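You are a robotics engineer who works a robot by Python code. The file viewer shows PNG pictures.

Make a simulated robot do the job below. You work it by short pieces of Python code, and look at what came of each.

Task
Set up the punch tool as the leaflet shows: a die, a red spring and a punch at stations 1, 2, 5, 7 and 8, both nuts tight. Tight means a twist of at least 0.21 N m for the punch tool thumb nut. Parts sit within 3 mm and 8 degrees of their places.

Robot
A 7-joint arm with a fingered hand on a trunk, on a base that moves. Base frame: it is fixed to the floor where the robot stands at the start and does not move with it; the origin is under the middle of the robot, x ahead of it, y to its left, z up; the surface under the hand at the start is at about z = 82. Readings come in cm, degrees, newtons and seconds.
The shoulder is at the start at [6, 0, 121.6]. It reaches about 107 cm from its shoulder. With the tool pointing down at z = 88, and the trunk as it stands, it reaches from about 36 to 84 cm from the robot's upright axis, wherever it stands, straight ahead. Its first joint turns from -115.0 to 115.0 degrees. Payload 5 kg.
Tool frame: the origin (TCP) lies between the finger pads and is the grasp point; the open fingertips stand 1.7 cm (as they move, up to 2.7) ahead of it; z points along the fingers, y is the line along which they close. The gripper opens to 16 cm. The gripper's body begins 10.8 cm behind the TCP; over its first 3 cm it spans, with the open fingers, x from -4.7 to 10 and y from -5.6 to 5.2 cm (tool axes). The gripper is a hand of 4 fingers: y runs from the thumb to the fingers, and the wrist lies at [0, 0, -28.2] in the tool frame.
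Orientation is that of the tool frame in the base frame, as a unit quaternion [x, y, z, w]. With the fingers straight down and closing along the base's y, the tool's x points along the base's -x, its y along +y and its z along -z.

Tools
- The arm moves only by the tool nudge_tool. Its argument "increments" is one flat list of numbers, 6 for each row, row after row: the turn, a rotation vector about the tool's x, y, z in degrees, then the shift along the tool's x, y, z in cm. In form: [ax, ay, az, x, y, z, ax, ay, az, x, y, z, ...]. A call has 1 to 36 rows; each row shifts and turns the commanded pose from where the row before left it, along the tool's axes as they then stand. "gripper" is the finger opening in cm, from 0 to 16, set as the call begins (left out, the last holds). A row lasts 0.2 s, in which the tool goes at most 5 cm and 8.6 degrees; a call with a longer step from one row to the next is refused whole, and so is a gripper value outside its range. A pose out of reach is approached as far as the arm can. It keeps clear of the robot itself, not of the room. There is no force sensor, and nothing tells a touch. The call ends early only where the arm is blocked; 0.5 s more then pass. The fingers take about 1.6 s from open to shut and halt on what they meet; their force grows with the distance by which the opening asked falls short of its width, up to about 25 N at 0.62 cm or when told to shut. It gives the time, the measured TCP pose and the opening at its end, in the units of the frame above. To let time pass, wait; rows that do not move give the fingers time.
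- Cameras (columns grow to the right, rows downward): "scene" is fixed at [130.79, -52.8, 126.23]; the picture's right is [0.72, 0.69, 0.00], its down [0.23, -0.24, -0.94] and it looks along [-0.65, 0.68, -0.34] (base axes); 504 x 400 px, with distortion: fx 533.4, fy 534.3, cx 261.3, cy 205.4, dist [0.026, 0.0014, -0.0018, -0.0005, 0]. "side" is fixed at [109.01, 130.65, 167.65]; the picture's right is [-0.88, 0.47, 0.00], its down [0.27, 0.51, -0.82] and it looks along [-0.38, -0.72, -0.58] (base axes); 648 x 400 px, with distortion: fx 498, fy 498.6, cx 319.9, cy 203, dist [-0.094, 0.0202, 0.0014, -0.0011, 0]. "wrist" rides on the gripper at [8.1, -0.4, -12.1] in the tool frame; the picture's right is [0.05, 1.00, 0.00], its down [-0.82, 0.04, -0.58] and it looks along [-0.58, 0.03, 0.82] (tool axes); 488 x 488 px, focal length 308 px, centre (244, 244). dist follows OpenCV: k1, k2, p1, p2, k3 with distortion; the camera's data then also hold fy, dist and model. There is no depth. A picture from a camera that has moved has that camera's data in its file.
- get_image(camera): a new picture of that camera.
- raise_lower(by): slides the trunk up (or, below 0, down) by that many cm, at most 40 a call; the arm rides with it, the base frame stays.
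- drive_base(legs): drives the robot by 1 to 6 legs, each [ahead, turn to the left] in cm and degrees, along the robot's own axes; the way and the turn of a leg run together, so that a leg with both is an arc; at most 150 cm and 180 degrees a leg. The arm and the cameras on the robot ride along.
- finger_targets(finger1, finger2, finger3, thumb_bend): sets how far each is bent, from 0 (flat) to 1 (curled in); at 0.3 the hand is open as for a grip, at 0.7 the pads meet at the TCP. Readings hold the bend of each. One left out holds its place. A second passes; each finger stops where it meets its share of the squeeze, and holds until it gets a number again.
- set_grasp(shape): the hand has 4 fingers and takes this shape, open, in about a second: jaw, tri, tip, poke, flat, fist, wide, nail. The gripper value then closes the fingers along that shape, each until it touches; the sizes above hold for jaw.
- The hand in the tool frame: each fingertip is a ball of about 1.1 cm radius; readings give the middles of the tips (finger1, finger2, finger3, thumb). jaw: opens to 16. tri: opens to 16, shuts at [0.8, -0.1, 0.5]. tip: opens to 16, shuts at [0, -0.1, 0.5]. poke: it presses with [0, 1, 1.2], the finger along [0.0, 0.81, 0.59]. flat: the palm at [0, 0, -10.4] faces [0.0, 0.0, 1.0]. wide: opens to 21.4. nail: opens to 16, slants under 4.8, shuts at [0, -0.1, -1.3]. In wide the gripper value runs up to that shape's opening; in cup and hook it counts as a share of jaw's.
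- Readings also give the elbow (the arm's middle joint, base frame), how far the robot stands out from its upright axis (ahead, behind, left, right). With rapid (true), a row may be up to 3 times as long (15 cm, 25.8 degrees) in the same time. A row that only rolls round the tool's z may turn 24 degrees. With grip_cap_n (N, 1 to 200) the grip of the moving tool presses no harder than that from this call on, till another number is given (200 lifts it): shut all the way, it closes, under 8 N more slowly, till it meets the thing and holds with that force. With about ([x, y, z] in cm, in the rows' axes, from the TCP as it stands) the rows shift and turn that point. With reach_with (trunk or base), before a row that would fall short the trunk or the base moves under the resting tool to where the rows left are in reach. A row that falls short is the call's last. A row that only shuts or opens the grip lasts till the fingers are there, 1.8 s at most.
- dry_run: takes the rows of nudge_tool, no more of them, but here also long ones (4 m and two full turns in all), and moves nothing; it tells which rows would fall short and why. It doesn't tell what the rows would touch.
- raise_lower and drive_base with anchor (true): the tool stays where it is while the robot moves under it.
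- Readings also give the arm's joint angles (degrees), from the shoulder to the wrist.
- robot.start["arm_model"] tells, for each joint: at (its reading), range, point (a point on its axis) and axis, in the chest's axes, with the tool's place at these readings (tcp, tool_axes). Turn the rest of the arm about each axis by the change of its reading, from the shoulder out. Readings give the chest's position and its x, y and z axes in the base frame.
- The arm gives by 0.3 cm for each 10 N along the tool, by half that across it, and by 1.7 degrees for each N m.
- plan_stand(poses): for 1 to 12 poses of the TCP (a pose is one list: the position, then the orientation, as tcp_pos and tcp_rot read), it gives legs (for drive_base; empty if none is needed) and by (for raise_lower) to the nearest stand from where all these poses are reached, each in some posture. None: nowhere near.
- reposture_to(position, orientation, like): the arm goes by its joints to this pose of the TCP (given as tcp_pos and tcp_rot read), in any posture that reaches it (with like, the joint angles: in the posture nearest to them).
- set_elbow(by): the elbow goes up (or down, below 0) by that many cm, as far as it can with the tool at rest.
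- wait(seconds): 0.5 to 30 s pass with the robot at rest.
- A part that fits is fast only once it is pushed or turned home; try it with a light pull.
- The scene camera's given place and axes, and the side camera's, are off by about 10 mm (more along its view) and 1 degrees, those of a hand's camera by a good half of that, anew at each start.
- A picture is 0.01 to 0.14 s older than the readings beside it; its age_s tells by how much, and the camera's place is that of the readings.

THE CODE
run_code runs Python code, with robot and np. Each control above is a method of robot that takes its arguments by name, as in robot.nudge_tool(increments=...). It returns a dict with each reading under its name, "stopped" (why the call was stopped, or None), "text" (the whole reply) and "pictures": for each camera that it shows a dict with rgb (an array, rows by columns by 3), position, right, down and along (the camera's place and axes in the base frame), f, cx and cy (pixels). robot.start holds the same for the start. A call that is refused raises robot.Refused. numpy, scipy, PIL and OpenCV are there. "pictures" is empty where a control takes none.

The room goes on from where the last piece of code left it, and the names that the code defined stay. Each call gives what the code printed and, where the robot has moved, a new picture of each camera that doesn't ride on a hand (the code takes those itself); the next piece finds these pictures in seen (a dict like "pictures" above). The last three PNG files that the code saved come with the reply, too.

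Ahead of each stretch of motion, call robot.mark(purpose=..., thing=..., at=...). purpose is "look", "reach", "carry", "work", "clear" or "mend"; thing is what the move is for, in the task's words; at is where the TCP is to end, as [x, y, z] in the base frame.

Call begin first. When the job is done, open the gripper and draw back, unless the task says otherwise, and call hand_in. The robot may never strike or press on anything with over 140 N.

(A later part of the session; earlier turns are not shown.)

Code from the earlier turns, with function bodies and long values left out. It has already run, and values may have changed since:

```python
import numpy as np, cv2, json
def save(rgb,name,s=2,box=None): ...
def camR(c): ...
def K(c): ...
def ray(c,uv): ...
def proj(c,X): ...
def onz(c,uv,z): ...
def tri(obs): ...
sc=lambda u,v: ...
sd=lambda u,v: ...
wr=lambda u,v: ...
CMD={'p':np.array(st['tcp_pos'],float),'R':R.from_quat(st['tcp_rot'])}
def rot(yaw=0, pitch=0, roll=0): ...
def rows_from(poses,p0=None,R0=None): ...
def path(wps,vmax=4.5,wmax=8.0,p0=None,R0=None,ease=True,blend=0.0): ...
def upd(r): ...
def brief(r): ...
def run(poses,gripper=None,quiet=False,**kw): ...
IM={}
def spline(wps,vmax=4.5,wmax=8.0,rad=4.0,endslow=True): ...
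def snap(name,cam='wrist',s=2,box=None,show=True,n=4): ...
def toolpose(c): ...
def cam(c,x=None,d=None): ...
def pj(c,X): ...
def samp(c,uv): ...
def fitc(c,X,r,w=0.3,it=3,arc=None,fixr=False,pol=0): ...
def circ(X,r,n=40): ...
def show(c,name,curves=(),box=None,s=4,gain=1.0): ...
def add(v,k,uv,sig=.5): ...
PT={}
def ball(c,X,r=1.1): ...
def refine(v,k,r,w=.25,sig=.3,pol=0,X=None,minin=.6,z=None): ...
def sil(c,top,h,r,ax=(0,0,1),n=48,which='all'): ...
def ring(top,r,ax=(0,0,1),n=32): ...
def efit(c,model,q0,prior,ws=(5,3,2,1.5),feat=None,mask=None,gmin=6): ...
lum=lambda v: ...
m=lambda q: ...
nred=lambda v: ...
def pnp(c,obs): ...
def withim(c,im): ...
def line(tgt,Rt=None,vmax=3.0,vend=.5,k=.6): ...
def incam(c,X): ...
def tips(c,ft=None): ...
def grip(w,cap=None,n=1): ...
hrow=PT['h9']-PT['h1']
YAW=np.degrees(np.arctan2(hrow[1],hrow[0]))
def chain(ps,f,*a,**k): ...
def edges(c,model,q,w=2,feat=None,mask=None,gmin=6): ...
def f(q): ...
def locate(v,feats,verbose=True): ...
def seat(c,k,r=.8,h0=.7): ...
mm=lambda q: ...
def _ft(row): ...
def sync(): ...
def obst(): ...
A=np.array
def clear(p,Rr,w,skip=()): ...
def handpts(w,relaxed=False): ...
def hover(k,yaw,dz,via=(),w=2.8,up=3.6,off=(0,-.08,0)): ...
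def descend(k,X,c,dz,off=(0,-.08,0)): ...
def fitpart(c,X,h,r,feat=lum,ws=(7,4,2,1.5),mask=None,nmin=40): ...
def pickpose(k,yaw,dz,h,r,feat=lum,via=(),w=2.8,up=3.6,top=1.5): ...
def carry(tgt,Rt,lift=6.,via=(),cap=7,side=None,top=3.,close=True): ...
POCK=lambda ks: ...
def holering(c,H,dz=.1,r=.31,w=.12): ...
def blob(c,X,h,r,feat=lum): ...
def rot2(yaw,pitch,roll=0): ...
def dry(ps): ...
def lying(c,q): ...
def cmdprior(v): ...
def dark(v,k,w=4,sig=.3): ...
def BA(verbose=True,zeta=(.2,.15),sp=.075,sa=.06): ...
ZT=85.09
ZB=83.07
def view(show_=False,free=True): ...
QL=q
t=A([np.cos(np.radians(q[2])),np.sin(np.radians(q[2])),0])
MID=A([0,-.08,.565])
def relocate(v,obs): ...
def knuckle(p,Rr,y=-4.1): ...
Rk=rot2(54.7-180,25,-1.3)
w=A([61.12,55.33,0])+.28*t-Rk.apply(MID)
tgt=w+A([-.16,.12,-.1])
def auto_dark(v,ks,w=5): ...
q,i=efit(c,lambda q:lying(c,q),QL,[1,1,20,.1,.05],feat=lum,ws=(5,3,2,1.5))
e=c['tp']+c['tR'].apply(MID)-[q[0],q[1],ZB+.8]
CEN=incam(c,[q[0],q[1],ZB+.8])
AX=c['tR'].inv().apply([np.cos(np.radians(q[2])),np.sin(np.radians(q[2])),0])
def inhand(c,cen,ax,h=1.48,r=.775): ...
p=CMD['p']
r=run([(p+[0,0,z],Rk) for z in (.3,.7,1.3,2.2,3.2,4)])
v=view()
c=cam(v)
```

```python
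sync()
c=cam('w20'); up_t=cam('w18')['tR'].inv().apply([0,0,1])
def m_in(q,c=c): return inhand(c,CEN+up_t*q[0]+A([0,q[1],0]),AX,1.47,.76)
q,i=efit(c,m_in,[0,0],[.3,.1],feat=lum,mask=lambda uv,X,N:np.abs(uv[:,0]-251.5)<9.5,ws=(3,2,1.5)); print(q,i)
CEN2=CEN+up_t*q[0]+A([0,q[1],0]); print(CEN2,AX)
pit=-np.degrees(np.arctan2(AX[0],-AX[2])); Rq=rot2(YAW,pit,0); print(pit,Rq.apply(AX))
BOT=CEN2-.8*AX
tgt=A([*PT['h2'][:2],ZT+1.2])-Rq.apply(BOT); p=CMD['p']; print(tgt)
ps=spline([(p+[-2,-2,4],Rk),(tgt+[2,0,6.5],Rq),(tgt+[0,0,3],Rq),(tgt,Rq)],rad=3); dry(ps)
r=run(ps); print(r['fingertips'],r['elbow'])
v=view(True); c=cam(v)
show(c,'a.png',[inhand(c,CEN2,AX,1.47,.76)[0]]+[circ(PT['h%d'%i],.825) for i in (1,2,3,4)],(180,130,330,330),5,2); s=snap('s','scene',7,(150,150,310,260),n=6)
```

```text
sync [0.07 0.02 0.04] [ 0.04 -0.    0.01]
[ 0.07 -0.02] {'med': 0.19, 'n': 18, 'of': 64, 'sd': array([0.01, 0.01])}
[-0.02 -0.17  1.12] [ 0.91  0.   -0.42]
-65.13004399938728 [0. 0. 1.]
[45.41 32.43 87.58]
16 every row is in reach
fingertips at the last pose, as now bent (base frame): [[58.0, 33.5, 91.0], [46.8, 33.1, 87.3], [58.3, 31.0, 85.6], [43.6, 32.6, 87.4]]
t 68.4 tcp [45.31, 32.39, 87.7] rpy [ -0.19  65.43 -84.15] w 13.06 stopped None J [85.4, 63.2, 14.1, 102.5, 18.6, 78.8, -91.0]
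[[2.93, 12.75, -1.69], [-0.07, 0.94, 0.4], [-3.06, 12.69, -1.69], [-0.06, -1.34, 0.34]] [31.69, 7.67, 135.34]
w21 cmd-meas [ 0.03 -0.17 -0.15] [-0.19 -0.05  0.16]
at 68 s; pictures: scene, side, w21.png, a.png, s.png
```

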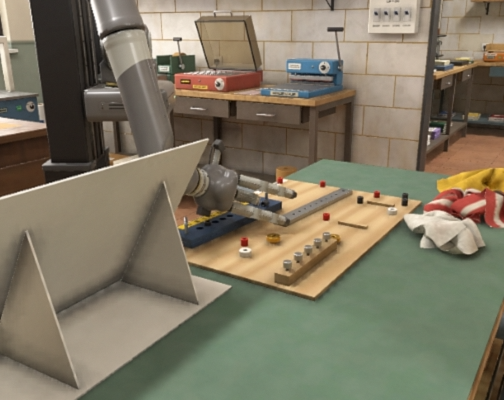

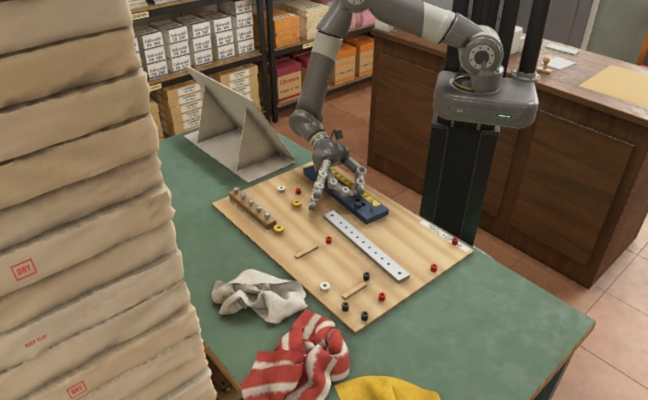

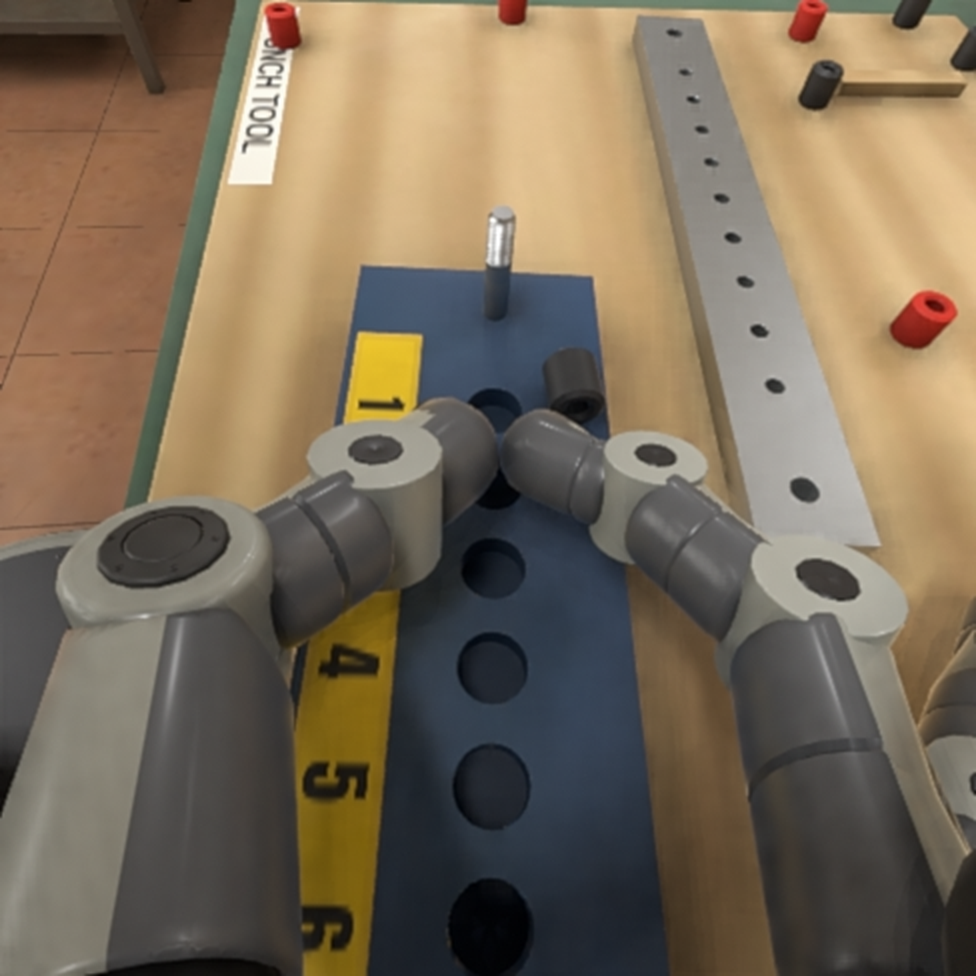

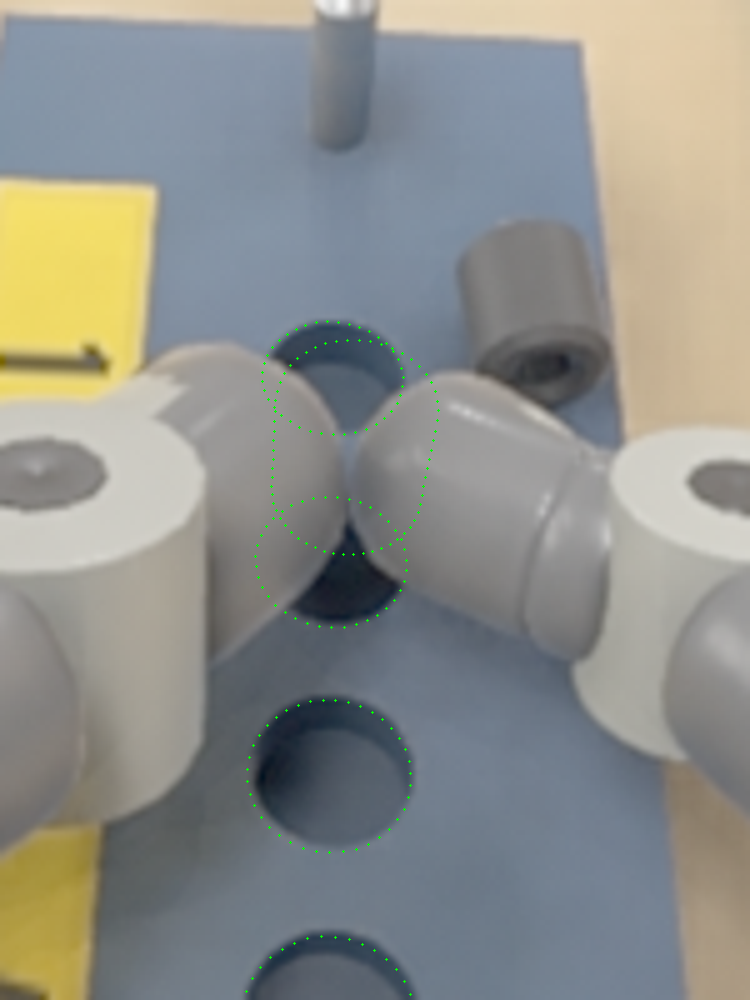

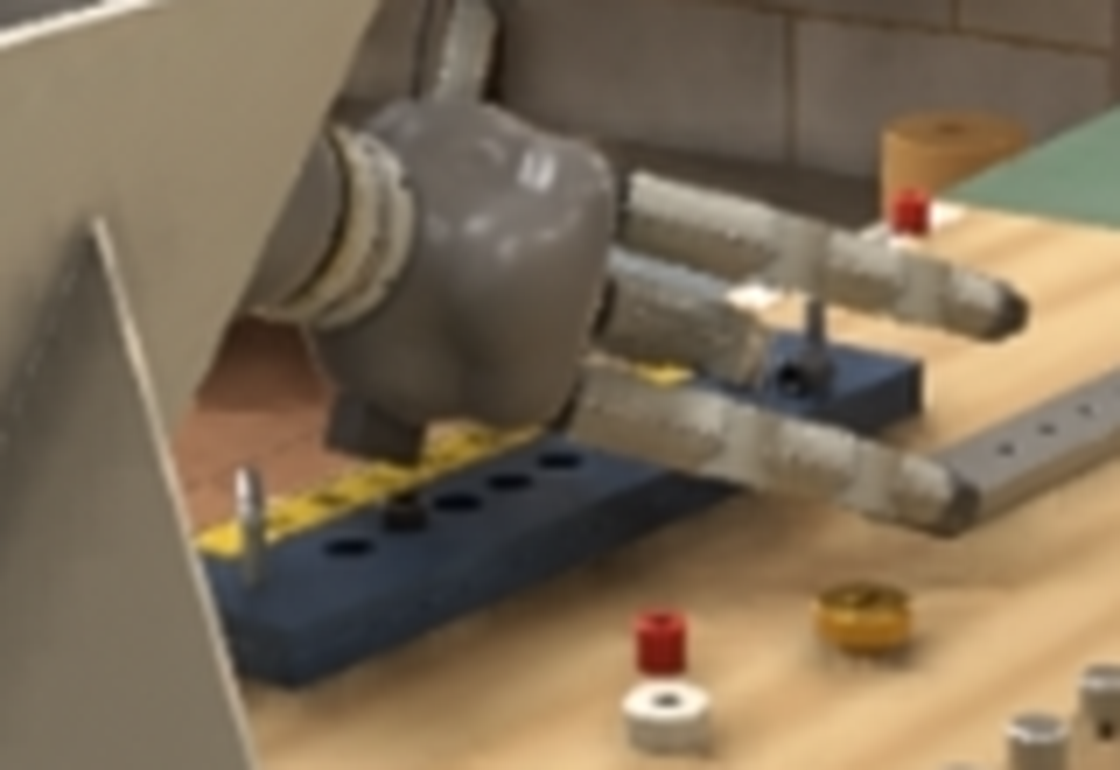

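```python
v=view(); c=locate(v,POCK((3,4,5,6)))
print('moved?',np.abs(IM[v]['rgb']/IM[v]['rgb'].mean()-IM['w21']['rgb']/IM['w21']['rgb'].mean())[165:215,265:305].mean())
def lying2(c,q,z):
    t=A([np.cos(np.radians(q[2])),np.sin(np.radians(q[2])),0]); return sil(c,A([q[0],q[1],z+.8])+t*q[3]/2,q[3],q[4],ax=t)
X=onz(c,wr(574,384),ZT+.8)
q,i=efit(c,lambda q:lying2(c,q,ZT),[X[0],X[1],-80,1.5,.775],[1,1,20,.05,.02],ws=(4,3,2,1.5),gmin=2,mask=lambda uv,X,N:uv[:,1]<205+np.clip(uv[:,0]-280,0,20)*.3); print(q,i); QL=q
tt=A([np.cos(np.radians(q[2])),np.sin(np.radians(q[2])),0]); E_=A([q[0],q[1],ZT+.8])+tt*.8
show(c,'a.png',[lying2(c,q,ZT)[0],ring(E_,.47,tt)[0],ring(E_-tt*.15,.31,tt)[0],circ(PT['h1'],.825),circ(PT['h3'],.825)],(220,150,330,310),7,2.4)
u=hrow/np.linalg.norm(hrow); n_=A([-u[1],u[0],0]); print('edge from row',[(onz(c,wr(*p),ZT)-PT['h1'])@n_ for p in [(594,278),(609,425),(632,640)]],'die from row',(A([q[0],q[1],0])-PT['h1'])@n_)
```

```text
w22 cmd-meas [ 0.03 -0.17 -0.15] [-0.19 -0.05  0.16]
locate ['h3', 'h4', 'h5', 'h6'] [ 0.08 -0.25  0.12 -0.03 -0.    0.08] res 0.57
moved? 0.004927059
[ 47.06  36.56 -83.17   1.39   0.87] {'med': 0.26, 'n': 44, 'of': 64, 'sd': array([0.01, 0.01, 0.85, 0.03, 0.01])}
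edge from row [np.float64(3.42448124715418), np.float64(3.413794771972511), np.float64(3.4289890028250603)] die from row 2.268375313310742
at 68 s; pictures: a.png
```

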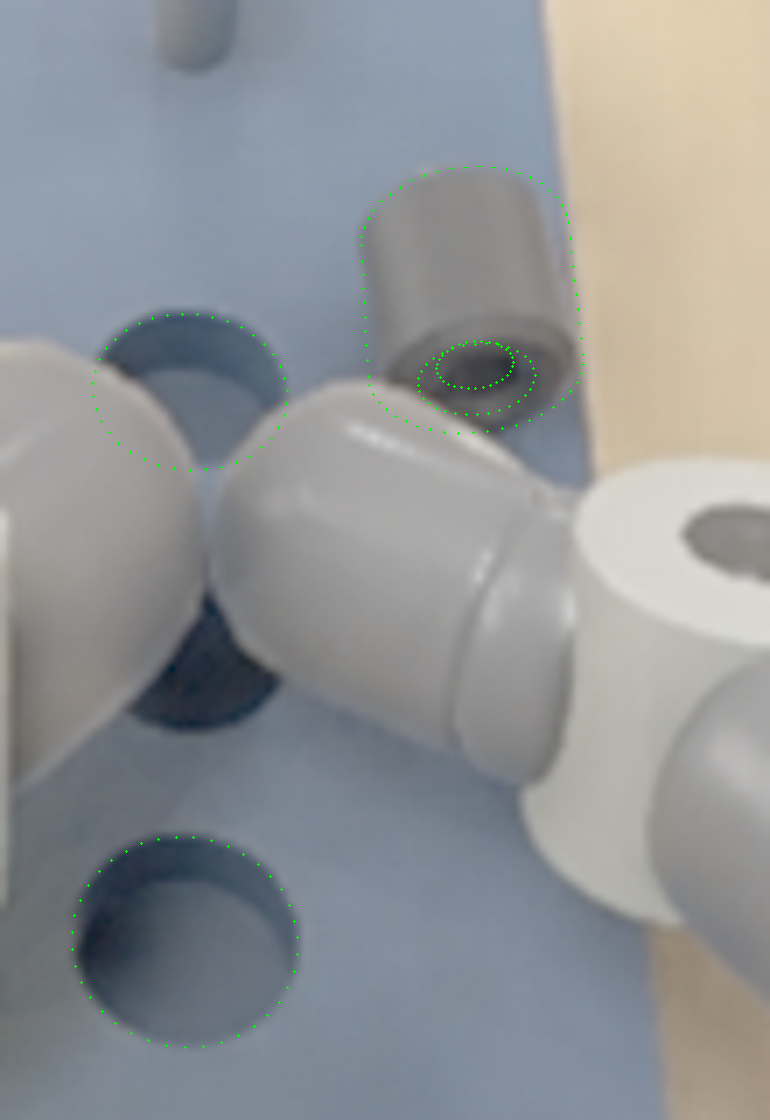

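```python
v='w22'
for i in (3,4,5,6): refine(v,'h%d'%i,.825,pol=1)
for k,p in dict(bR=(804,490),b1=(775,386),b2=(759,331),b3=(745,282),b4=(733,238),b5=(722,198),b6=(711,162),b7=(702,129),b8=(693,99),b9=(685,72),bL=(674,33)).items(): add(v,k,wr(*p)); dark(v,k,9 if k=='bR' else 6)
add(v,'sL',wr(502,213),.6); add(v,'r4',wr(936,304),.6); add(v,'lab',wr(272,184),.6)
BA(zeta=(.2,.3))
```

```text
w22 h3 [45.42 30.95 85.09] r 0.832 med 0.004 in 0.99 
w22 h4 [45.71 28.45 85.09] r 0.835 med 0.004 in 1.00 
w22 h5 [45.99 25.95 85.09] r 0.836 med 0.004 in 1.00 
w22 h6 [46.25 23.49 85.09] r 0.790 med 0.014 in 0.85 
cal [-0.447, -0.527, 0.214, -0.487, 0.248, -0.101, 0.005] sd [0.05 0.05 0.08 0.07 0.07 0.08 0.09]
w0 rms 0.22 d [-0.02  0.03  0.03  0.01 -0.    0.02] []
w1 rms 0.32 d [ 0.05 -0.    0.05  0.   -0.03  0.  ] []
w10 rms 0.24 d [ 0.07 -0.05 -0.07  0.01 -0.01  0.01] []
w11 rms 0.14 d [-0.03  0.04  0.02  0.02  0.01  0.01] []
w12 rms 0.29 d [ 0.02 -0.01 -0.01  0.01 -0.01  0.  ] []
w16 rms 0.11 d [-0.03 -0.01  0.05  0.02  0.02  0.01] []
w22 rms 0.23 d [-0.02 -0.06  0.06  0.    0.01 -0.01] []
w3 rms 0.12 d [-0.05  0.05 -0.03  0.01  0.01 -0.02] []
w4 rms 0.25 d [ 0.07 -0.05  0.02 -0.    0.   -0.  ] []
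w5 rms 0.39 d [-0.07  0.04 -0.04 -0.   -0.   -0.  ] []
w7 rms 0.15 d [ 0.02  0.02 -0.08 -0.   -0.01 -0.02] []
{'b1': [53.95, 39.19, 84.08], 'b2': [53.65, 41.66, 84.09], 'b3': [53.39, 44.15, 84.08], 'b4': [53.12, 46.64, 84.08], 'b5': [52.85, 49.12, 84.08], 'b6': [52.56, 51.61, 84.08], 'b7': [52.29, 54.08, 84.09], 'b8': [52.0, 56.57, 84.07], 'b9': [51.73, 59.06, 84.07], 'bL': [51.29, 63.0, 84.08], 'bR': [54.37, 35.2, 84.09], 'cFR': [81.66, 12.08, 83.07], 'd1': [60.82, 49.7, 84.53], 'die5': [78.7, 13.82, 84.38], 'h1': [44.84, 35.92, 85.09], 'h2': [45.12, 33.43, 85.09], 'h3': [45.4, 30.94, 85.09], 'h4': [45.69, 28.45, 85.09], 'h5': [45.96, 25.98, 85.09], 'h6': [46.23, 23.52, 85.09], 'h7': [46.51, 21.02, 85.09], 'h8': [46.79, 18.54, 85.09], 'h9': [47.07, 16.06, 85.09], 'lab': [33.92, 48.13, 82.84], 'nut1': [60.36, 25.05, 84.38], 'nut2': [69.75, 33.5, 84.46], 'p1': [71.57, 29.26, 85.89], 'p2': [72.2, 25.25, 86.22], 'p3': [73.03, 21.24, 86.15], 'p4': [73.6, 17.38, 86.51], 'p5': [74.36, 13.47, 86.77], 'r4': [60.11, 43.73, 84.45], 'red5': [57.19, 19.55, 84.42], 'sL': [44.37, 39.88, 88.73], 'sR': [47.52, 12.12, 88.83], 'wh2': [61.05, 16.0, 84.14]}
at 68 s; pictures: none, as the robot has not moved
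```

```python
hrow=PT['h9']-PT['h1']; YAW=np.degrees(np.arctan2(hrow[1],hrow[0])); RP=rot(YAW)
c=cam('w22'); blue=lambda v:3*(v[...,2]-v[...,0])
q,i=efit(c,lambda q:lying2(c,q,ZT),[47.03,36.56,-76,1.5,.78],[1,1,20,.03,.01],ws=(3,2,1.5),gmin=3,feat=blue,mask=lambda uv,X,N:uv[:,1]<203+np.clip(uv[:,0]-282,0,20)*.5); print(q,i); QL=q
tt=A([np.cos(np.radians(q[2])),np.sin(np.radians(q[2])),0]); E_=A([q[0],q[1],ZT+.8])+tt*.8
show(c,'a.png',[lying2(c,q,ZT)[0],ring(E_,.47,tt)[0],ring(E_-tt*.15,.31,tt)[0]],(255,160,320,225),12,2.4)
Rk=rot2(q[2],-55,-1.5); TH=A([0,-1.8,.45]); FI=A([0,1.62,.68]); MID=(TH+FI)/2
w=A([q[0],q[1],0])+.3*tt-Rk.apply(MID); w[2]=ZT+1.1-Rk.apply(TH)[2]; print(w,'finger',w+Rk.apply(FI),'spare',w+Rk.apply([-3,12.7,-1.69]),'wrist',w+Rk.apply([0,0,-28.2]))
p=CMD['p']; ps=spline([(p+[.3,0,1.2],CMD['R']),(w+[0,0,2.6],Rk),(w,Rk)])
Rq=rot2(YAW,35,0); ps2=chain(ps,spline,[(w+[0,0,3],Rk),(PT['h2']+[0,0,4.5],Rq),(PT['h2']+[0,0,1.5],Rq)]); dry(ps2)
```

```text
[ 47.02  36.51 -78.53   1.54   0.78] {'med': 0.13, 'n': 43, 'of': 64, 'sd': array([0.01, 0.01, 0.91, 0.02, 0.  ])}
[47.27 35.78 86.4 ] finger [48.73 36.64 85.97] spare [60.29 35.25 84.58] wrist [ 52.28  13.22 102.57]
18 every row is in reach
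fingertips at the last pose, as now bent (base frame): [[57.3, 38.2, 86.3], [46.0, 33.3, 86.3], [57.9, 33.3, 89.7], [43.7, 33.1, 86.3]]
at 68 s; pictures: scene, side, a.png
```

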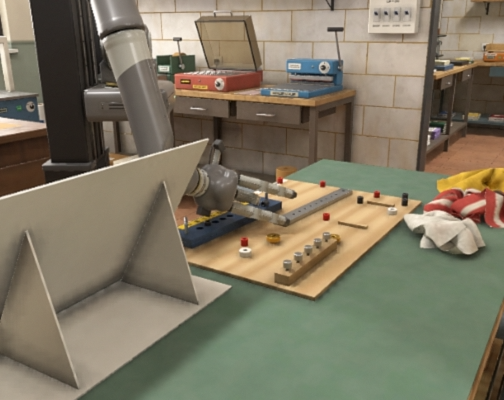

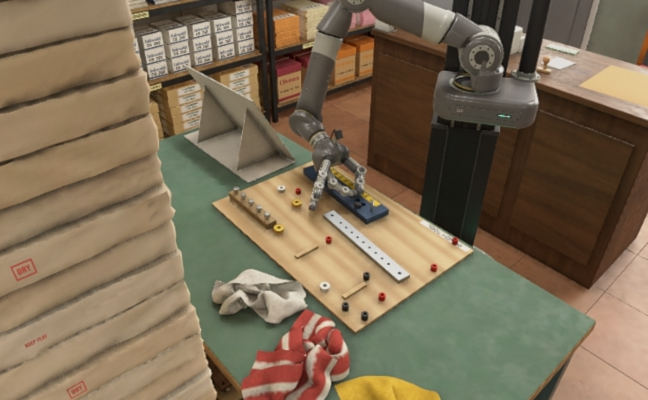

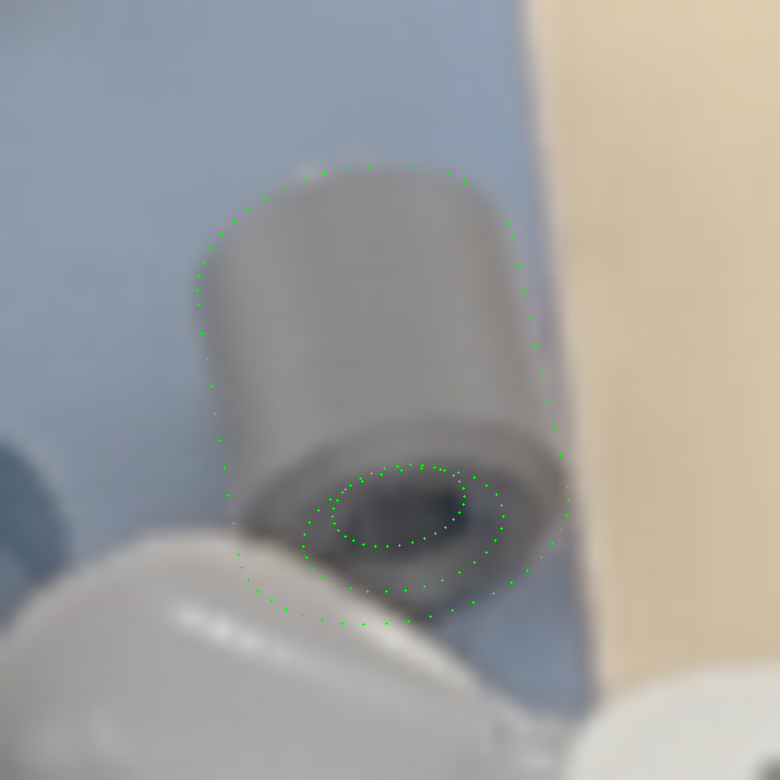

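```python
robot.mark(purpose='mend',thing='die',at=[47.3,35.8,86.4])
Rk=rot2(-76,-55,-1.5)
r=run(spline([(p+[.3,0,1.4],CMD['R']),(w+[0,0,2.4],Rk)],rad=1.5),gripper=2.8); print(r['fingertips'])
v=view(True); c=locate(v,POCK((1,2,3,4,5,6)))
q,i=efit(c,lambda q:lying2(c,q,ZT),[47.02,36.51,-76,1.5,.78],[1,1,20,.03,.01],ws=(3,2,1.5),gmin=3,feat=blue); print(q,i); QL=q
tt=A([np.cos(np.radians(q[2])),np.sin(np.radians(q[2])),0]); E_=A([q[0],q[1],ZT+.8])+tt*.8
u0,v0=pj(c,[q[0],q[1],ZT+.8])[0]
show(c,'a.png',[lying2(c,q,ZT)[0],ring(E_,.47,tt)[0],ring(E_-tt*.15,.31,tt)[0]],(u0-40,v0-40,u0+40,v0+40),11,2.4);
```

```text
t 69.5 tcp [47.2, 35.85, 88.85] rpy [ -2.32  55.06 -77.74] w 2.88 stopped None J [75.2, 56.9, 12.9, 102.1, 16.8, 74.0, -82.4]
[[3.02, 12.48, -1.52], [0.05, 2.52, 0.59], [-2.99, 12.51, -1.48], [-0.02, -2.61, 0.42]]
w23 cmd-meas [-0.1   0.13 -0.15] [-0.14  0.22  0.04]
locate ['h1', 'h2', 'h3', 'h4', 'h5'] [ 0.02  0.01 -0.07  0.   -0.   -0.04] res 0.45
[ 47.06  36.54 -76.75   1.62   0.78] {'med': 0.25, 'n': 64, 'of': 64, 'sd': array([0.01, 0.01, 0.6 , 0.01, 0.01])}
at 69 s; pictures: scene, side, w23.png, a.png
```

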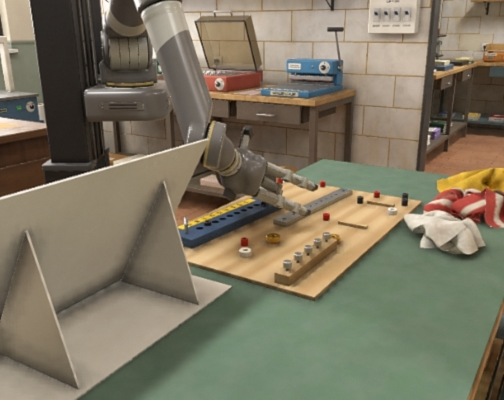

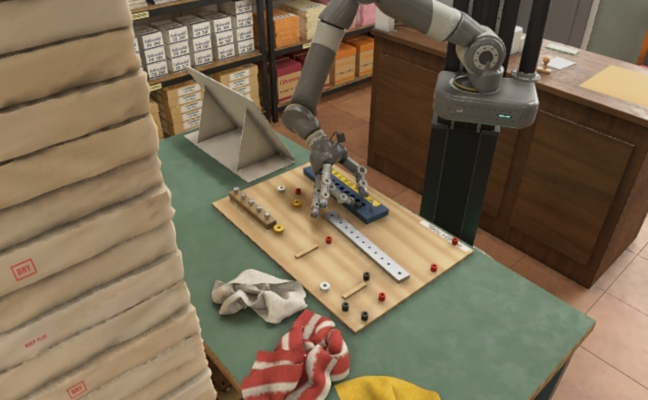

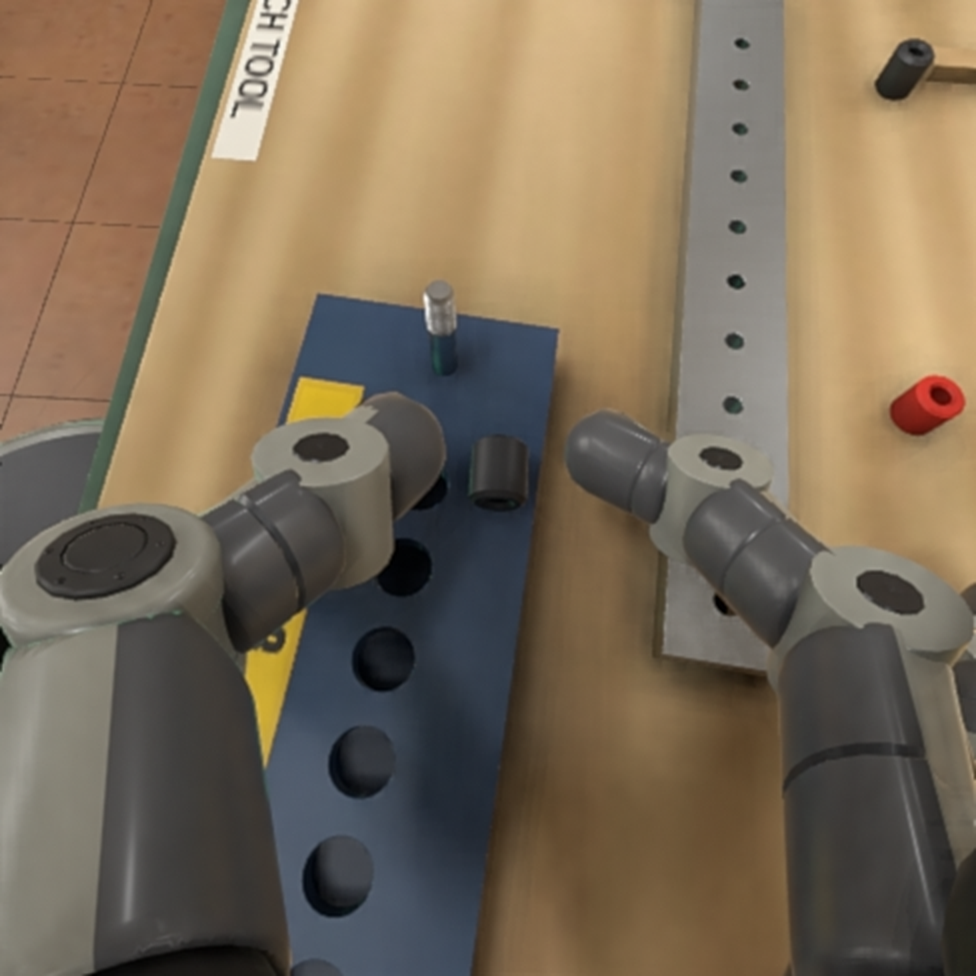

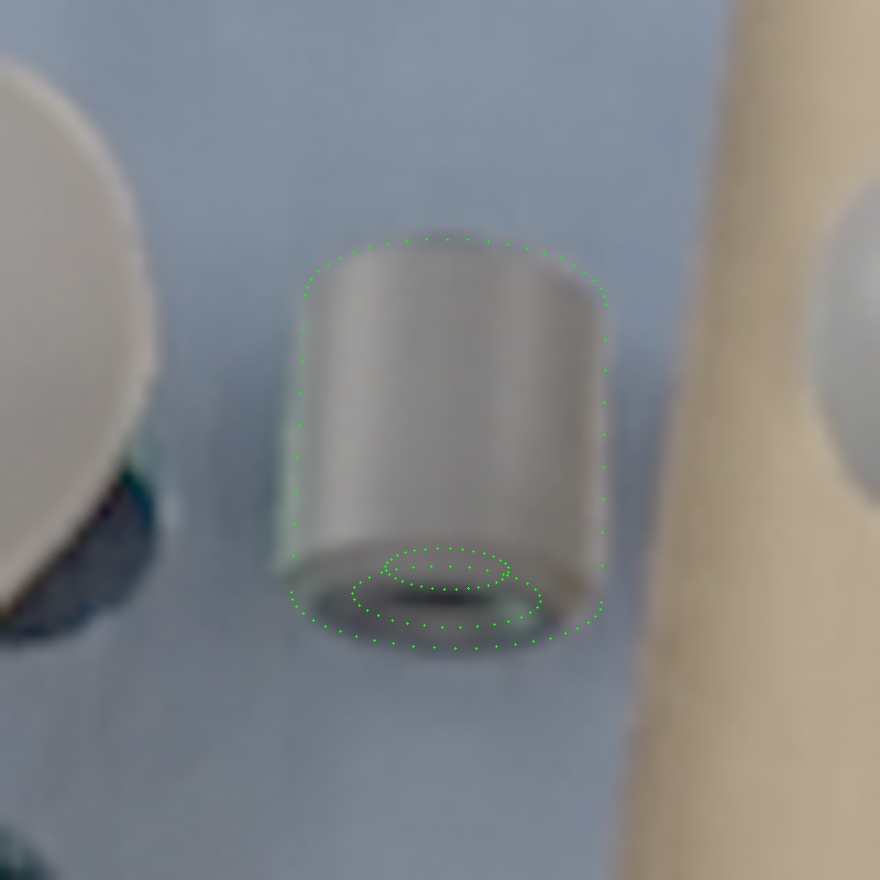

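```python
HD=1.7
Rk=rot2(-76.3,-55,-1.5)
w=A([q[0],q[1],0])+.33*tt-Rk.apply(MID); w[2]=ZT+1.1-Rk.apply(TH)[2]
r=run(line(CMD['p']+w-c['tp'],Rk,vend=.3)); print(r['fingertips'])
v=view(True); c=locate(v,POCK((2,3,4,5,6)))
q,i=efit(c,lambda q:lying2(c,q,ZT),QL,[1,1,20,.03,.01],ws=(3,2,1.5),gmin=3,feat=blue); print(q,i,w,c['tp'])
e=c['tp']+c['tR'].apply(MID)-[q[0],q[1],ZT+.79]; print('pinch middle from the die centre',e,e@tt)
show(c,'a.png',[lying2(c,q,ZT)[0]]+tips(c),(170,170,340,290),6,2.2); s=snap('s','scene',9,(200,170,310,240),n=6)
```

```text
t 70.8 tcp [47.23, 36.12, 86.69] rpy [ -2.85  55.41 -78.47] w 2.93 stopped None J [74.8, 60.0, 12.7, 100.5, 17.2, 73.0, -82.7]
[[3.02, 12.48, -1.52], [0.05, 2.52, 0.59], [-2.99, 12.51, -1.48], [-0.02, -2.61, 0.42]]
w24 cmd-meas [-0.09 -0.08 -0.42] [-0.44 -0.25 -0.21]
locate ['h2', 'h3', 'h4', 'h5'] [ 0.   -0.1  -0.   -0.01 -0.   -0.06] res 0.26
[ 47.06  36.54 -75.55   1.63   0.77] {'med': 0.34, 'n': 63, 'of': 64, 'sd': array([0.  , 0.  , 0.58, 0.01, 0.  ])} [47.34 35.79 86.4 ] [47.31 35.89 86.74]
pinch middle from the die centre [ 0.04 -0.23  0.54] 0.2305490852109681
at 71 s; pictures: scene, side, w24.png, a.png, s.png
```

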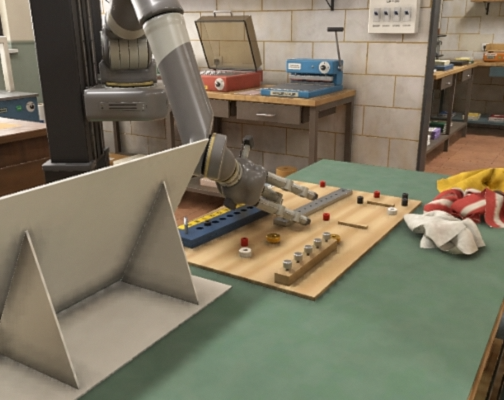

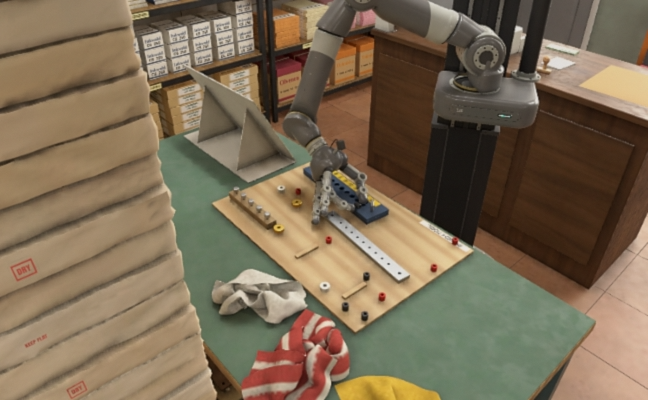

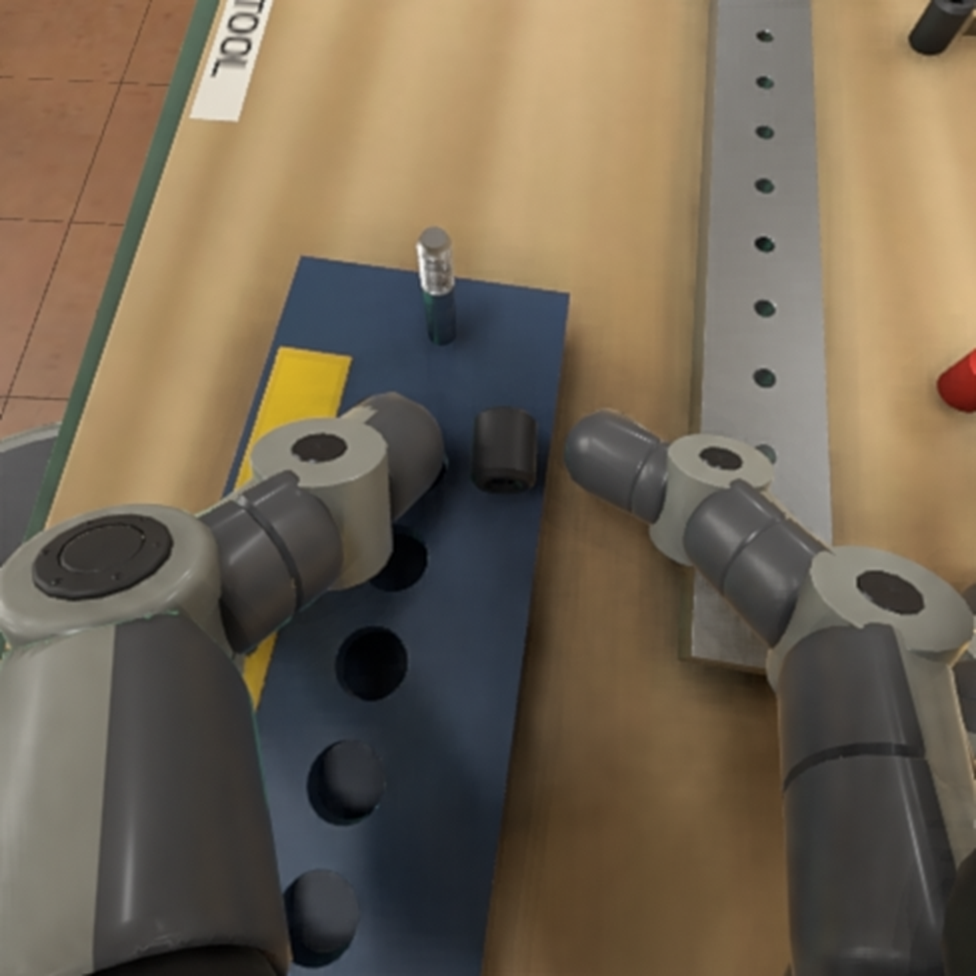

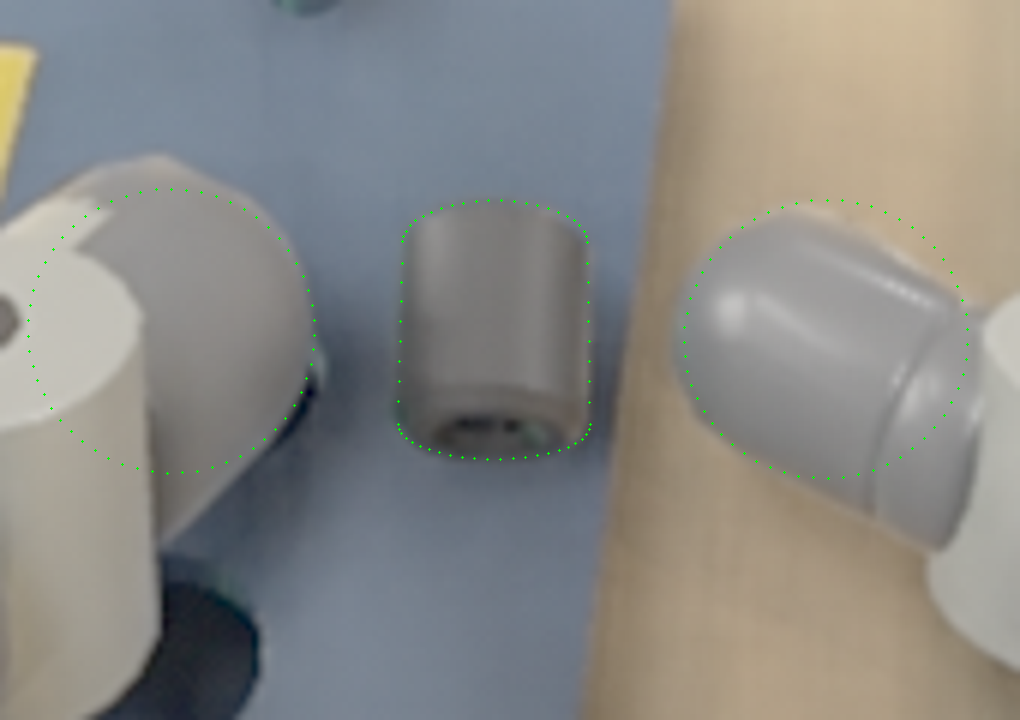

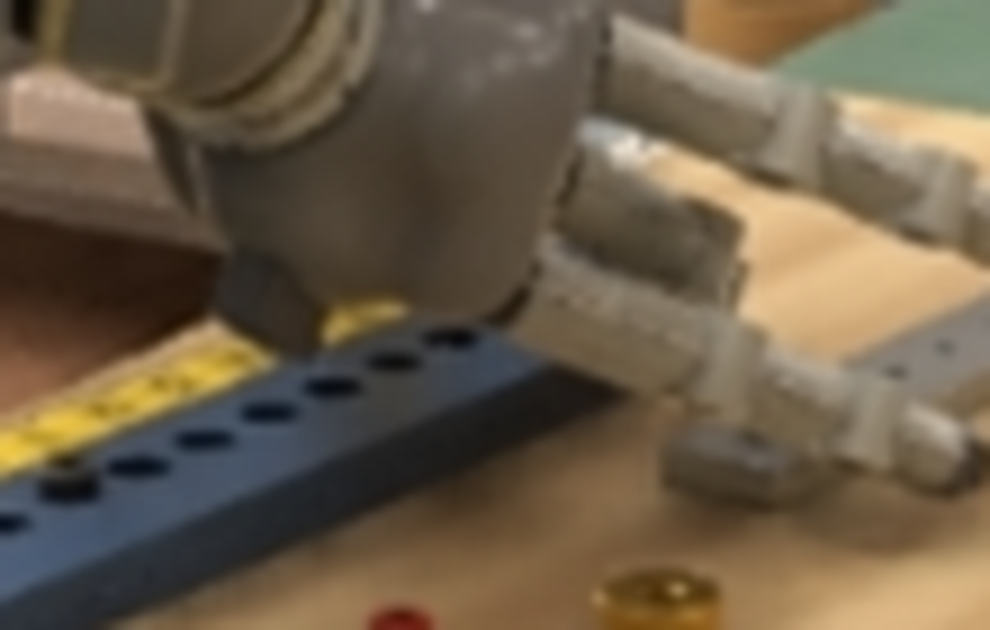

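```python
IM['w24']['contact']=True
th_now=c['tp']+c['tR'].apply([0,-2.61,.42]); print('thumb centre over base',th_now[2]-ZT,'spare bottom',(c['tp']+c['tR'].apply([-3,12.5,-1.5]))[2]-1.1-ZB)
Rk2=rot2(-76,-52,-4.5)
w=A([q[0],q[1],0])+.4*tt-Rk2.apply(MID); w[2]=th_now[2]+.02-Rk2.apply([0,-2.61,.42])[2]
print(w,'mid over axis',(w+Rk2.apply(MID))[2]-ZT-.79,'finger',(w+Rk2.apply(FI))[2]-ZT,'spare bottom',(w+Rk2.apply([-3,12.5,-1.5]))[2]-1.1-ZB)
off=IM['w23']['cmd'][0]-cam('w23')['tp']; print(off)
r=run([(w+off+[0,0,.1],Rk2),(w+off,Rk2)]); print(r['fingertips'])
v=view(); c=locate(v,POCK((2,3,4,5,6)))
q,i=efit(c,lambda q:lying2(c,q,ZT),QL,[1,1,20,.03,.01],ws=(3,2,1.5),gmin=3,feat=blue); print(q,i,w,c['tp'])
e=c['tp']+c['tR'].apply(MID)-[q[0],q[1],ZT+.79]; print('pinch middle from the die centre',e,e@tt)
print('thumb centre over base',(c['tp']+c['tR'].apply([0,-2.61,.42]))[2]-ZT)
show(c,'a.png',[lying2(c,q,ZT)[0]]+tips(c),(170,170,340,290),6,2.2); s=snap('s','scene',9,(200,170,330,240),n=6)
```

```text
thumb centre over base 1.4837322243489268 spare bottom 0.5879151825340756
[47.38 35.75 86.65] mid over axis 0.42701958162749687 finger 1.0122717143395334 spare bottom 0.059896654795878135
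[-0.13  0.12 -0.08]
t 71.7 tcp [47.22, 35.96, 86.6] rpy [ -7.02  51.87 -81.75] w 2.86 stopped None J [72.1, 58.2, 11.0, 100.9, 16.8, 71.8, -78.5]
[[3.02, 12.48, -1.52], [0.05, 2.52, 0.59], [-2.99, 12.51, -1.48], [0.02, -2.67, 0.37]]
w25 cmd-meas [-0.12 -0.11 -0.08] [-0.11  0.13  0.07]
locate ['h2', 'h3', 'h4', 'h5'] [ 0.01 -0.1   0.09  0.01  0.    0.03] res 0.93
[ 47.04  36.58 -76.07   1.63   0.78] {'med': 0.38, 'n': 64, 'of': 64, 'sd': array([0.01, 0.  , 0.54, 0.01, 0.01])} [47.38 35.75 86.65] [47.37 35.89 86.73]
pinch middle from the die centre [ 0.11 -0.29  0.51] 0.30304689112716215
thumb centre over base 1.5814677578957088
at 72 s; pictures: scene, side, a.png, s.png
```

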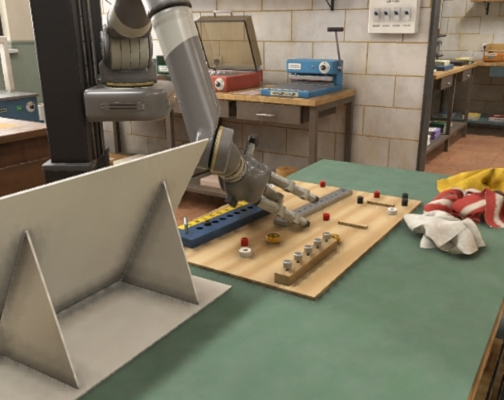

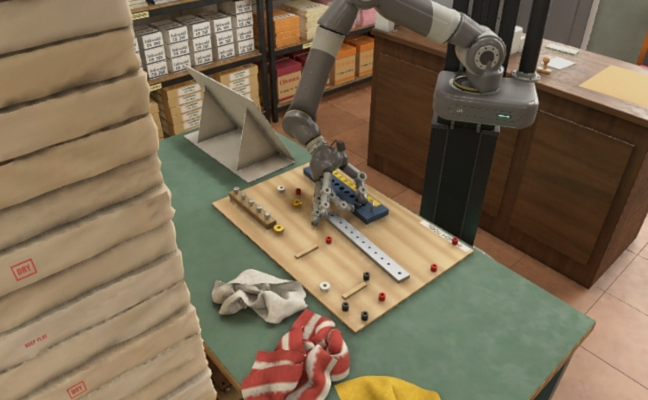

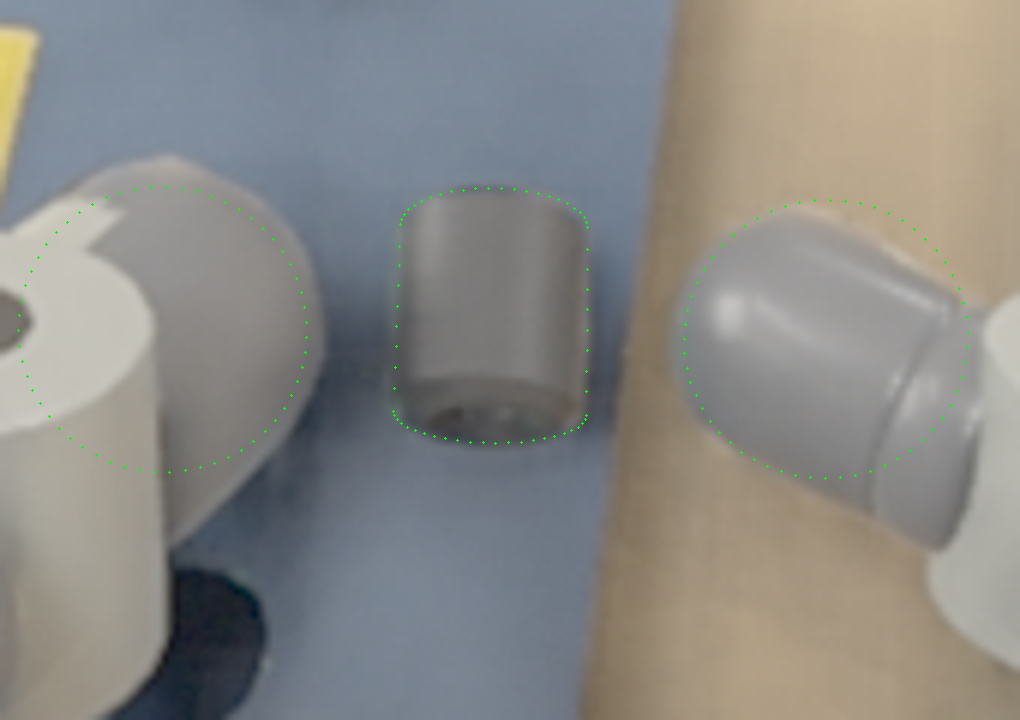

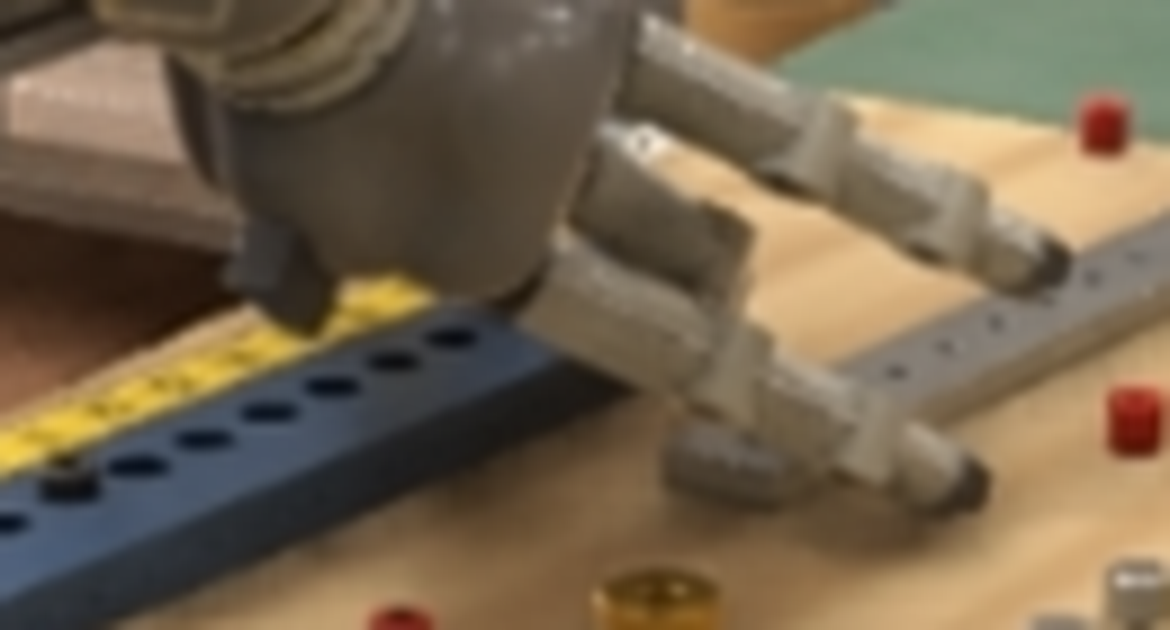

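```python
CEN=incam(c,[q[0],q[1],ZT+.79]); AX=c['tR'].inv().apply([np.cos(np.radians(q[2])),np.sin(np.radians(q[2])),0]); print(CEN,AX); Q25=q
r=run([(CMD['p']+[0,0,-.08],CMD['R'])]*1,gripper=2.0,grip_cap_n=2.5)
r=grip(0,2.5); print(r['fingertips'],r['bend'])
r=upd(robot.finger_targets(finger1=0,finger3=0)); brief(r); print(r['fingertips'],r['bend'])
v=view(); c=locate(v,POCK((2,3,4,5,6))); print(c['tp'])
show(c,'a.png',[inhand(c,CEN,AX,1.62,.78)[0],lying2(c,Q25,ZT)[0]][:1],(190,170,320,280),8,2.2);
```

```text
[-0.22 -0.09  1.12] [-0.61 -0.   -0.79]
t 72.7 tcp [47.33, 35.93, 86.46] rpy [ -7.14  51.88 -81.63] w 2.03 stopped None J [72.1, 58.4, 10.9, 100.7, 16.8, 71.8, -78.6]
t 73.8 tcp [47.34, 35.92, 86.46] rpy [ -7.02  51.95 -81.58] w 1.22 stopped None J [72.1, 58.4, 11.0, 100.7, 16.8, 71.8, -78.6]
[[3.02, 11.63, -0.8], [-0.04, 1.68, 0.65], [-3.0, 11.99, -1.06], [0.05, -1.82, 0.43]] [0.07, 0.67, 0.06, 0.67]
t 74.8 tcp [47.32, 35.93, 86.46] rpy [ -7.02  51.95 -81.58] w 12.59 stopped None J [72.1, 58.4, 11.0, 100.7, 16.8, 71.8, -78.6]
[[3.01, 11.89, -0.88], [-0.04, 1.68, 0.65], [-2.95, 12.13, -1.15], [0.05, -1.82, 0.43]] [0.06, 0.67, 0.05, 0.67]
w26 cmd-meas [-0.26  0.03 -0.14] [-0.18  0.22  0.11]
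locate ['h3', 'h4', 'h5'] [-0.08 -0.03 -0.06  0.01  0.   -0.02] res 0.15
[47.43 35.82 86.57]
at 75 s; pictures: scene, side, a.png
```

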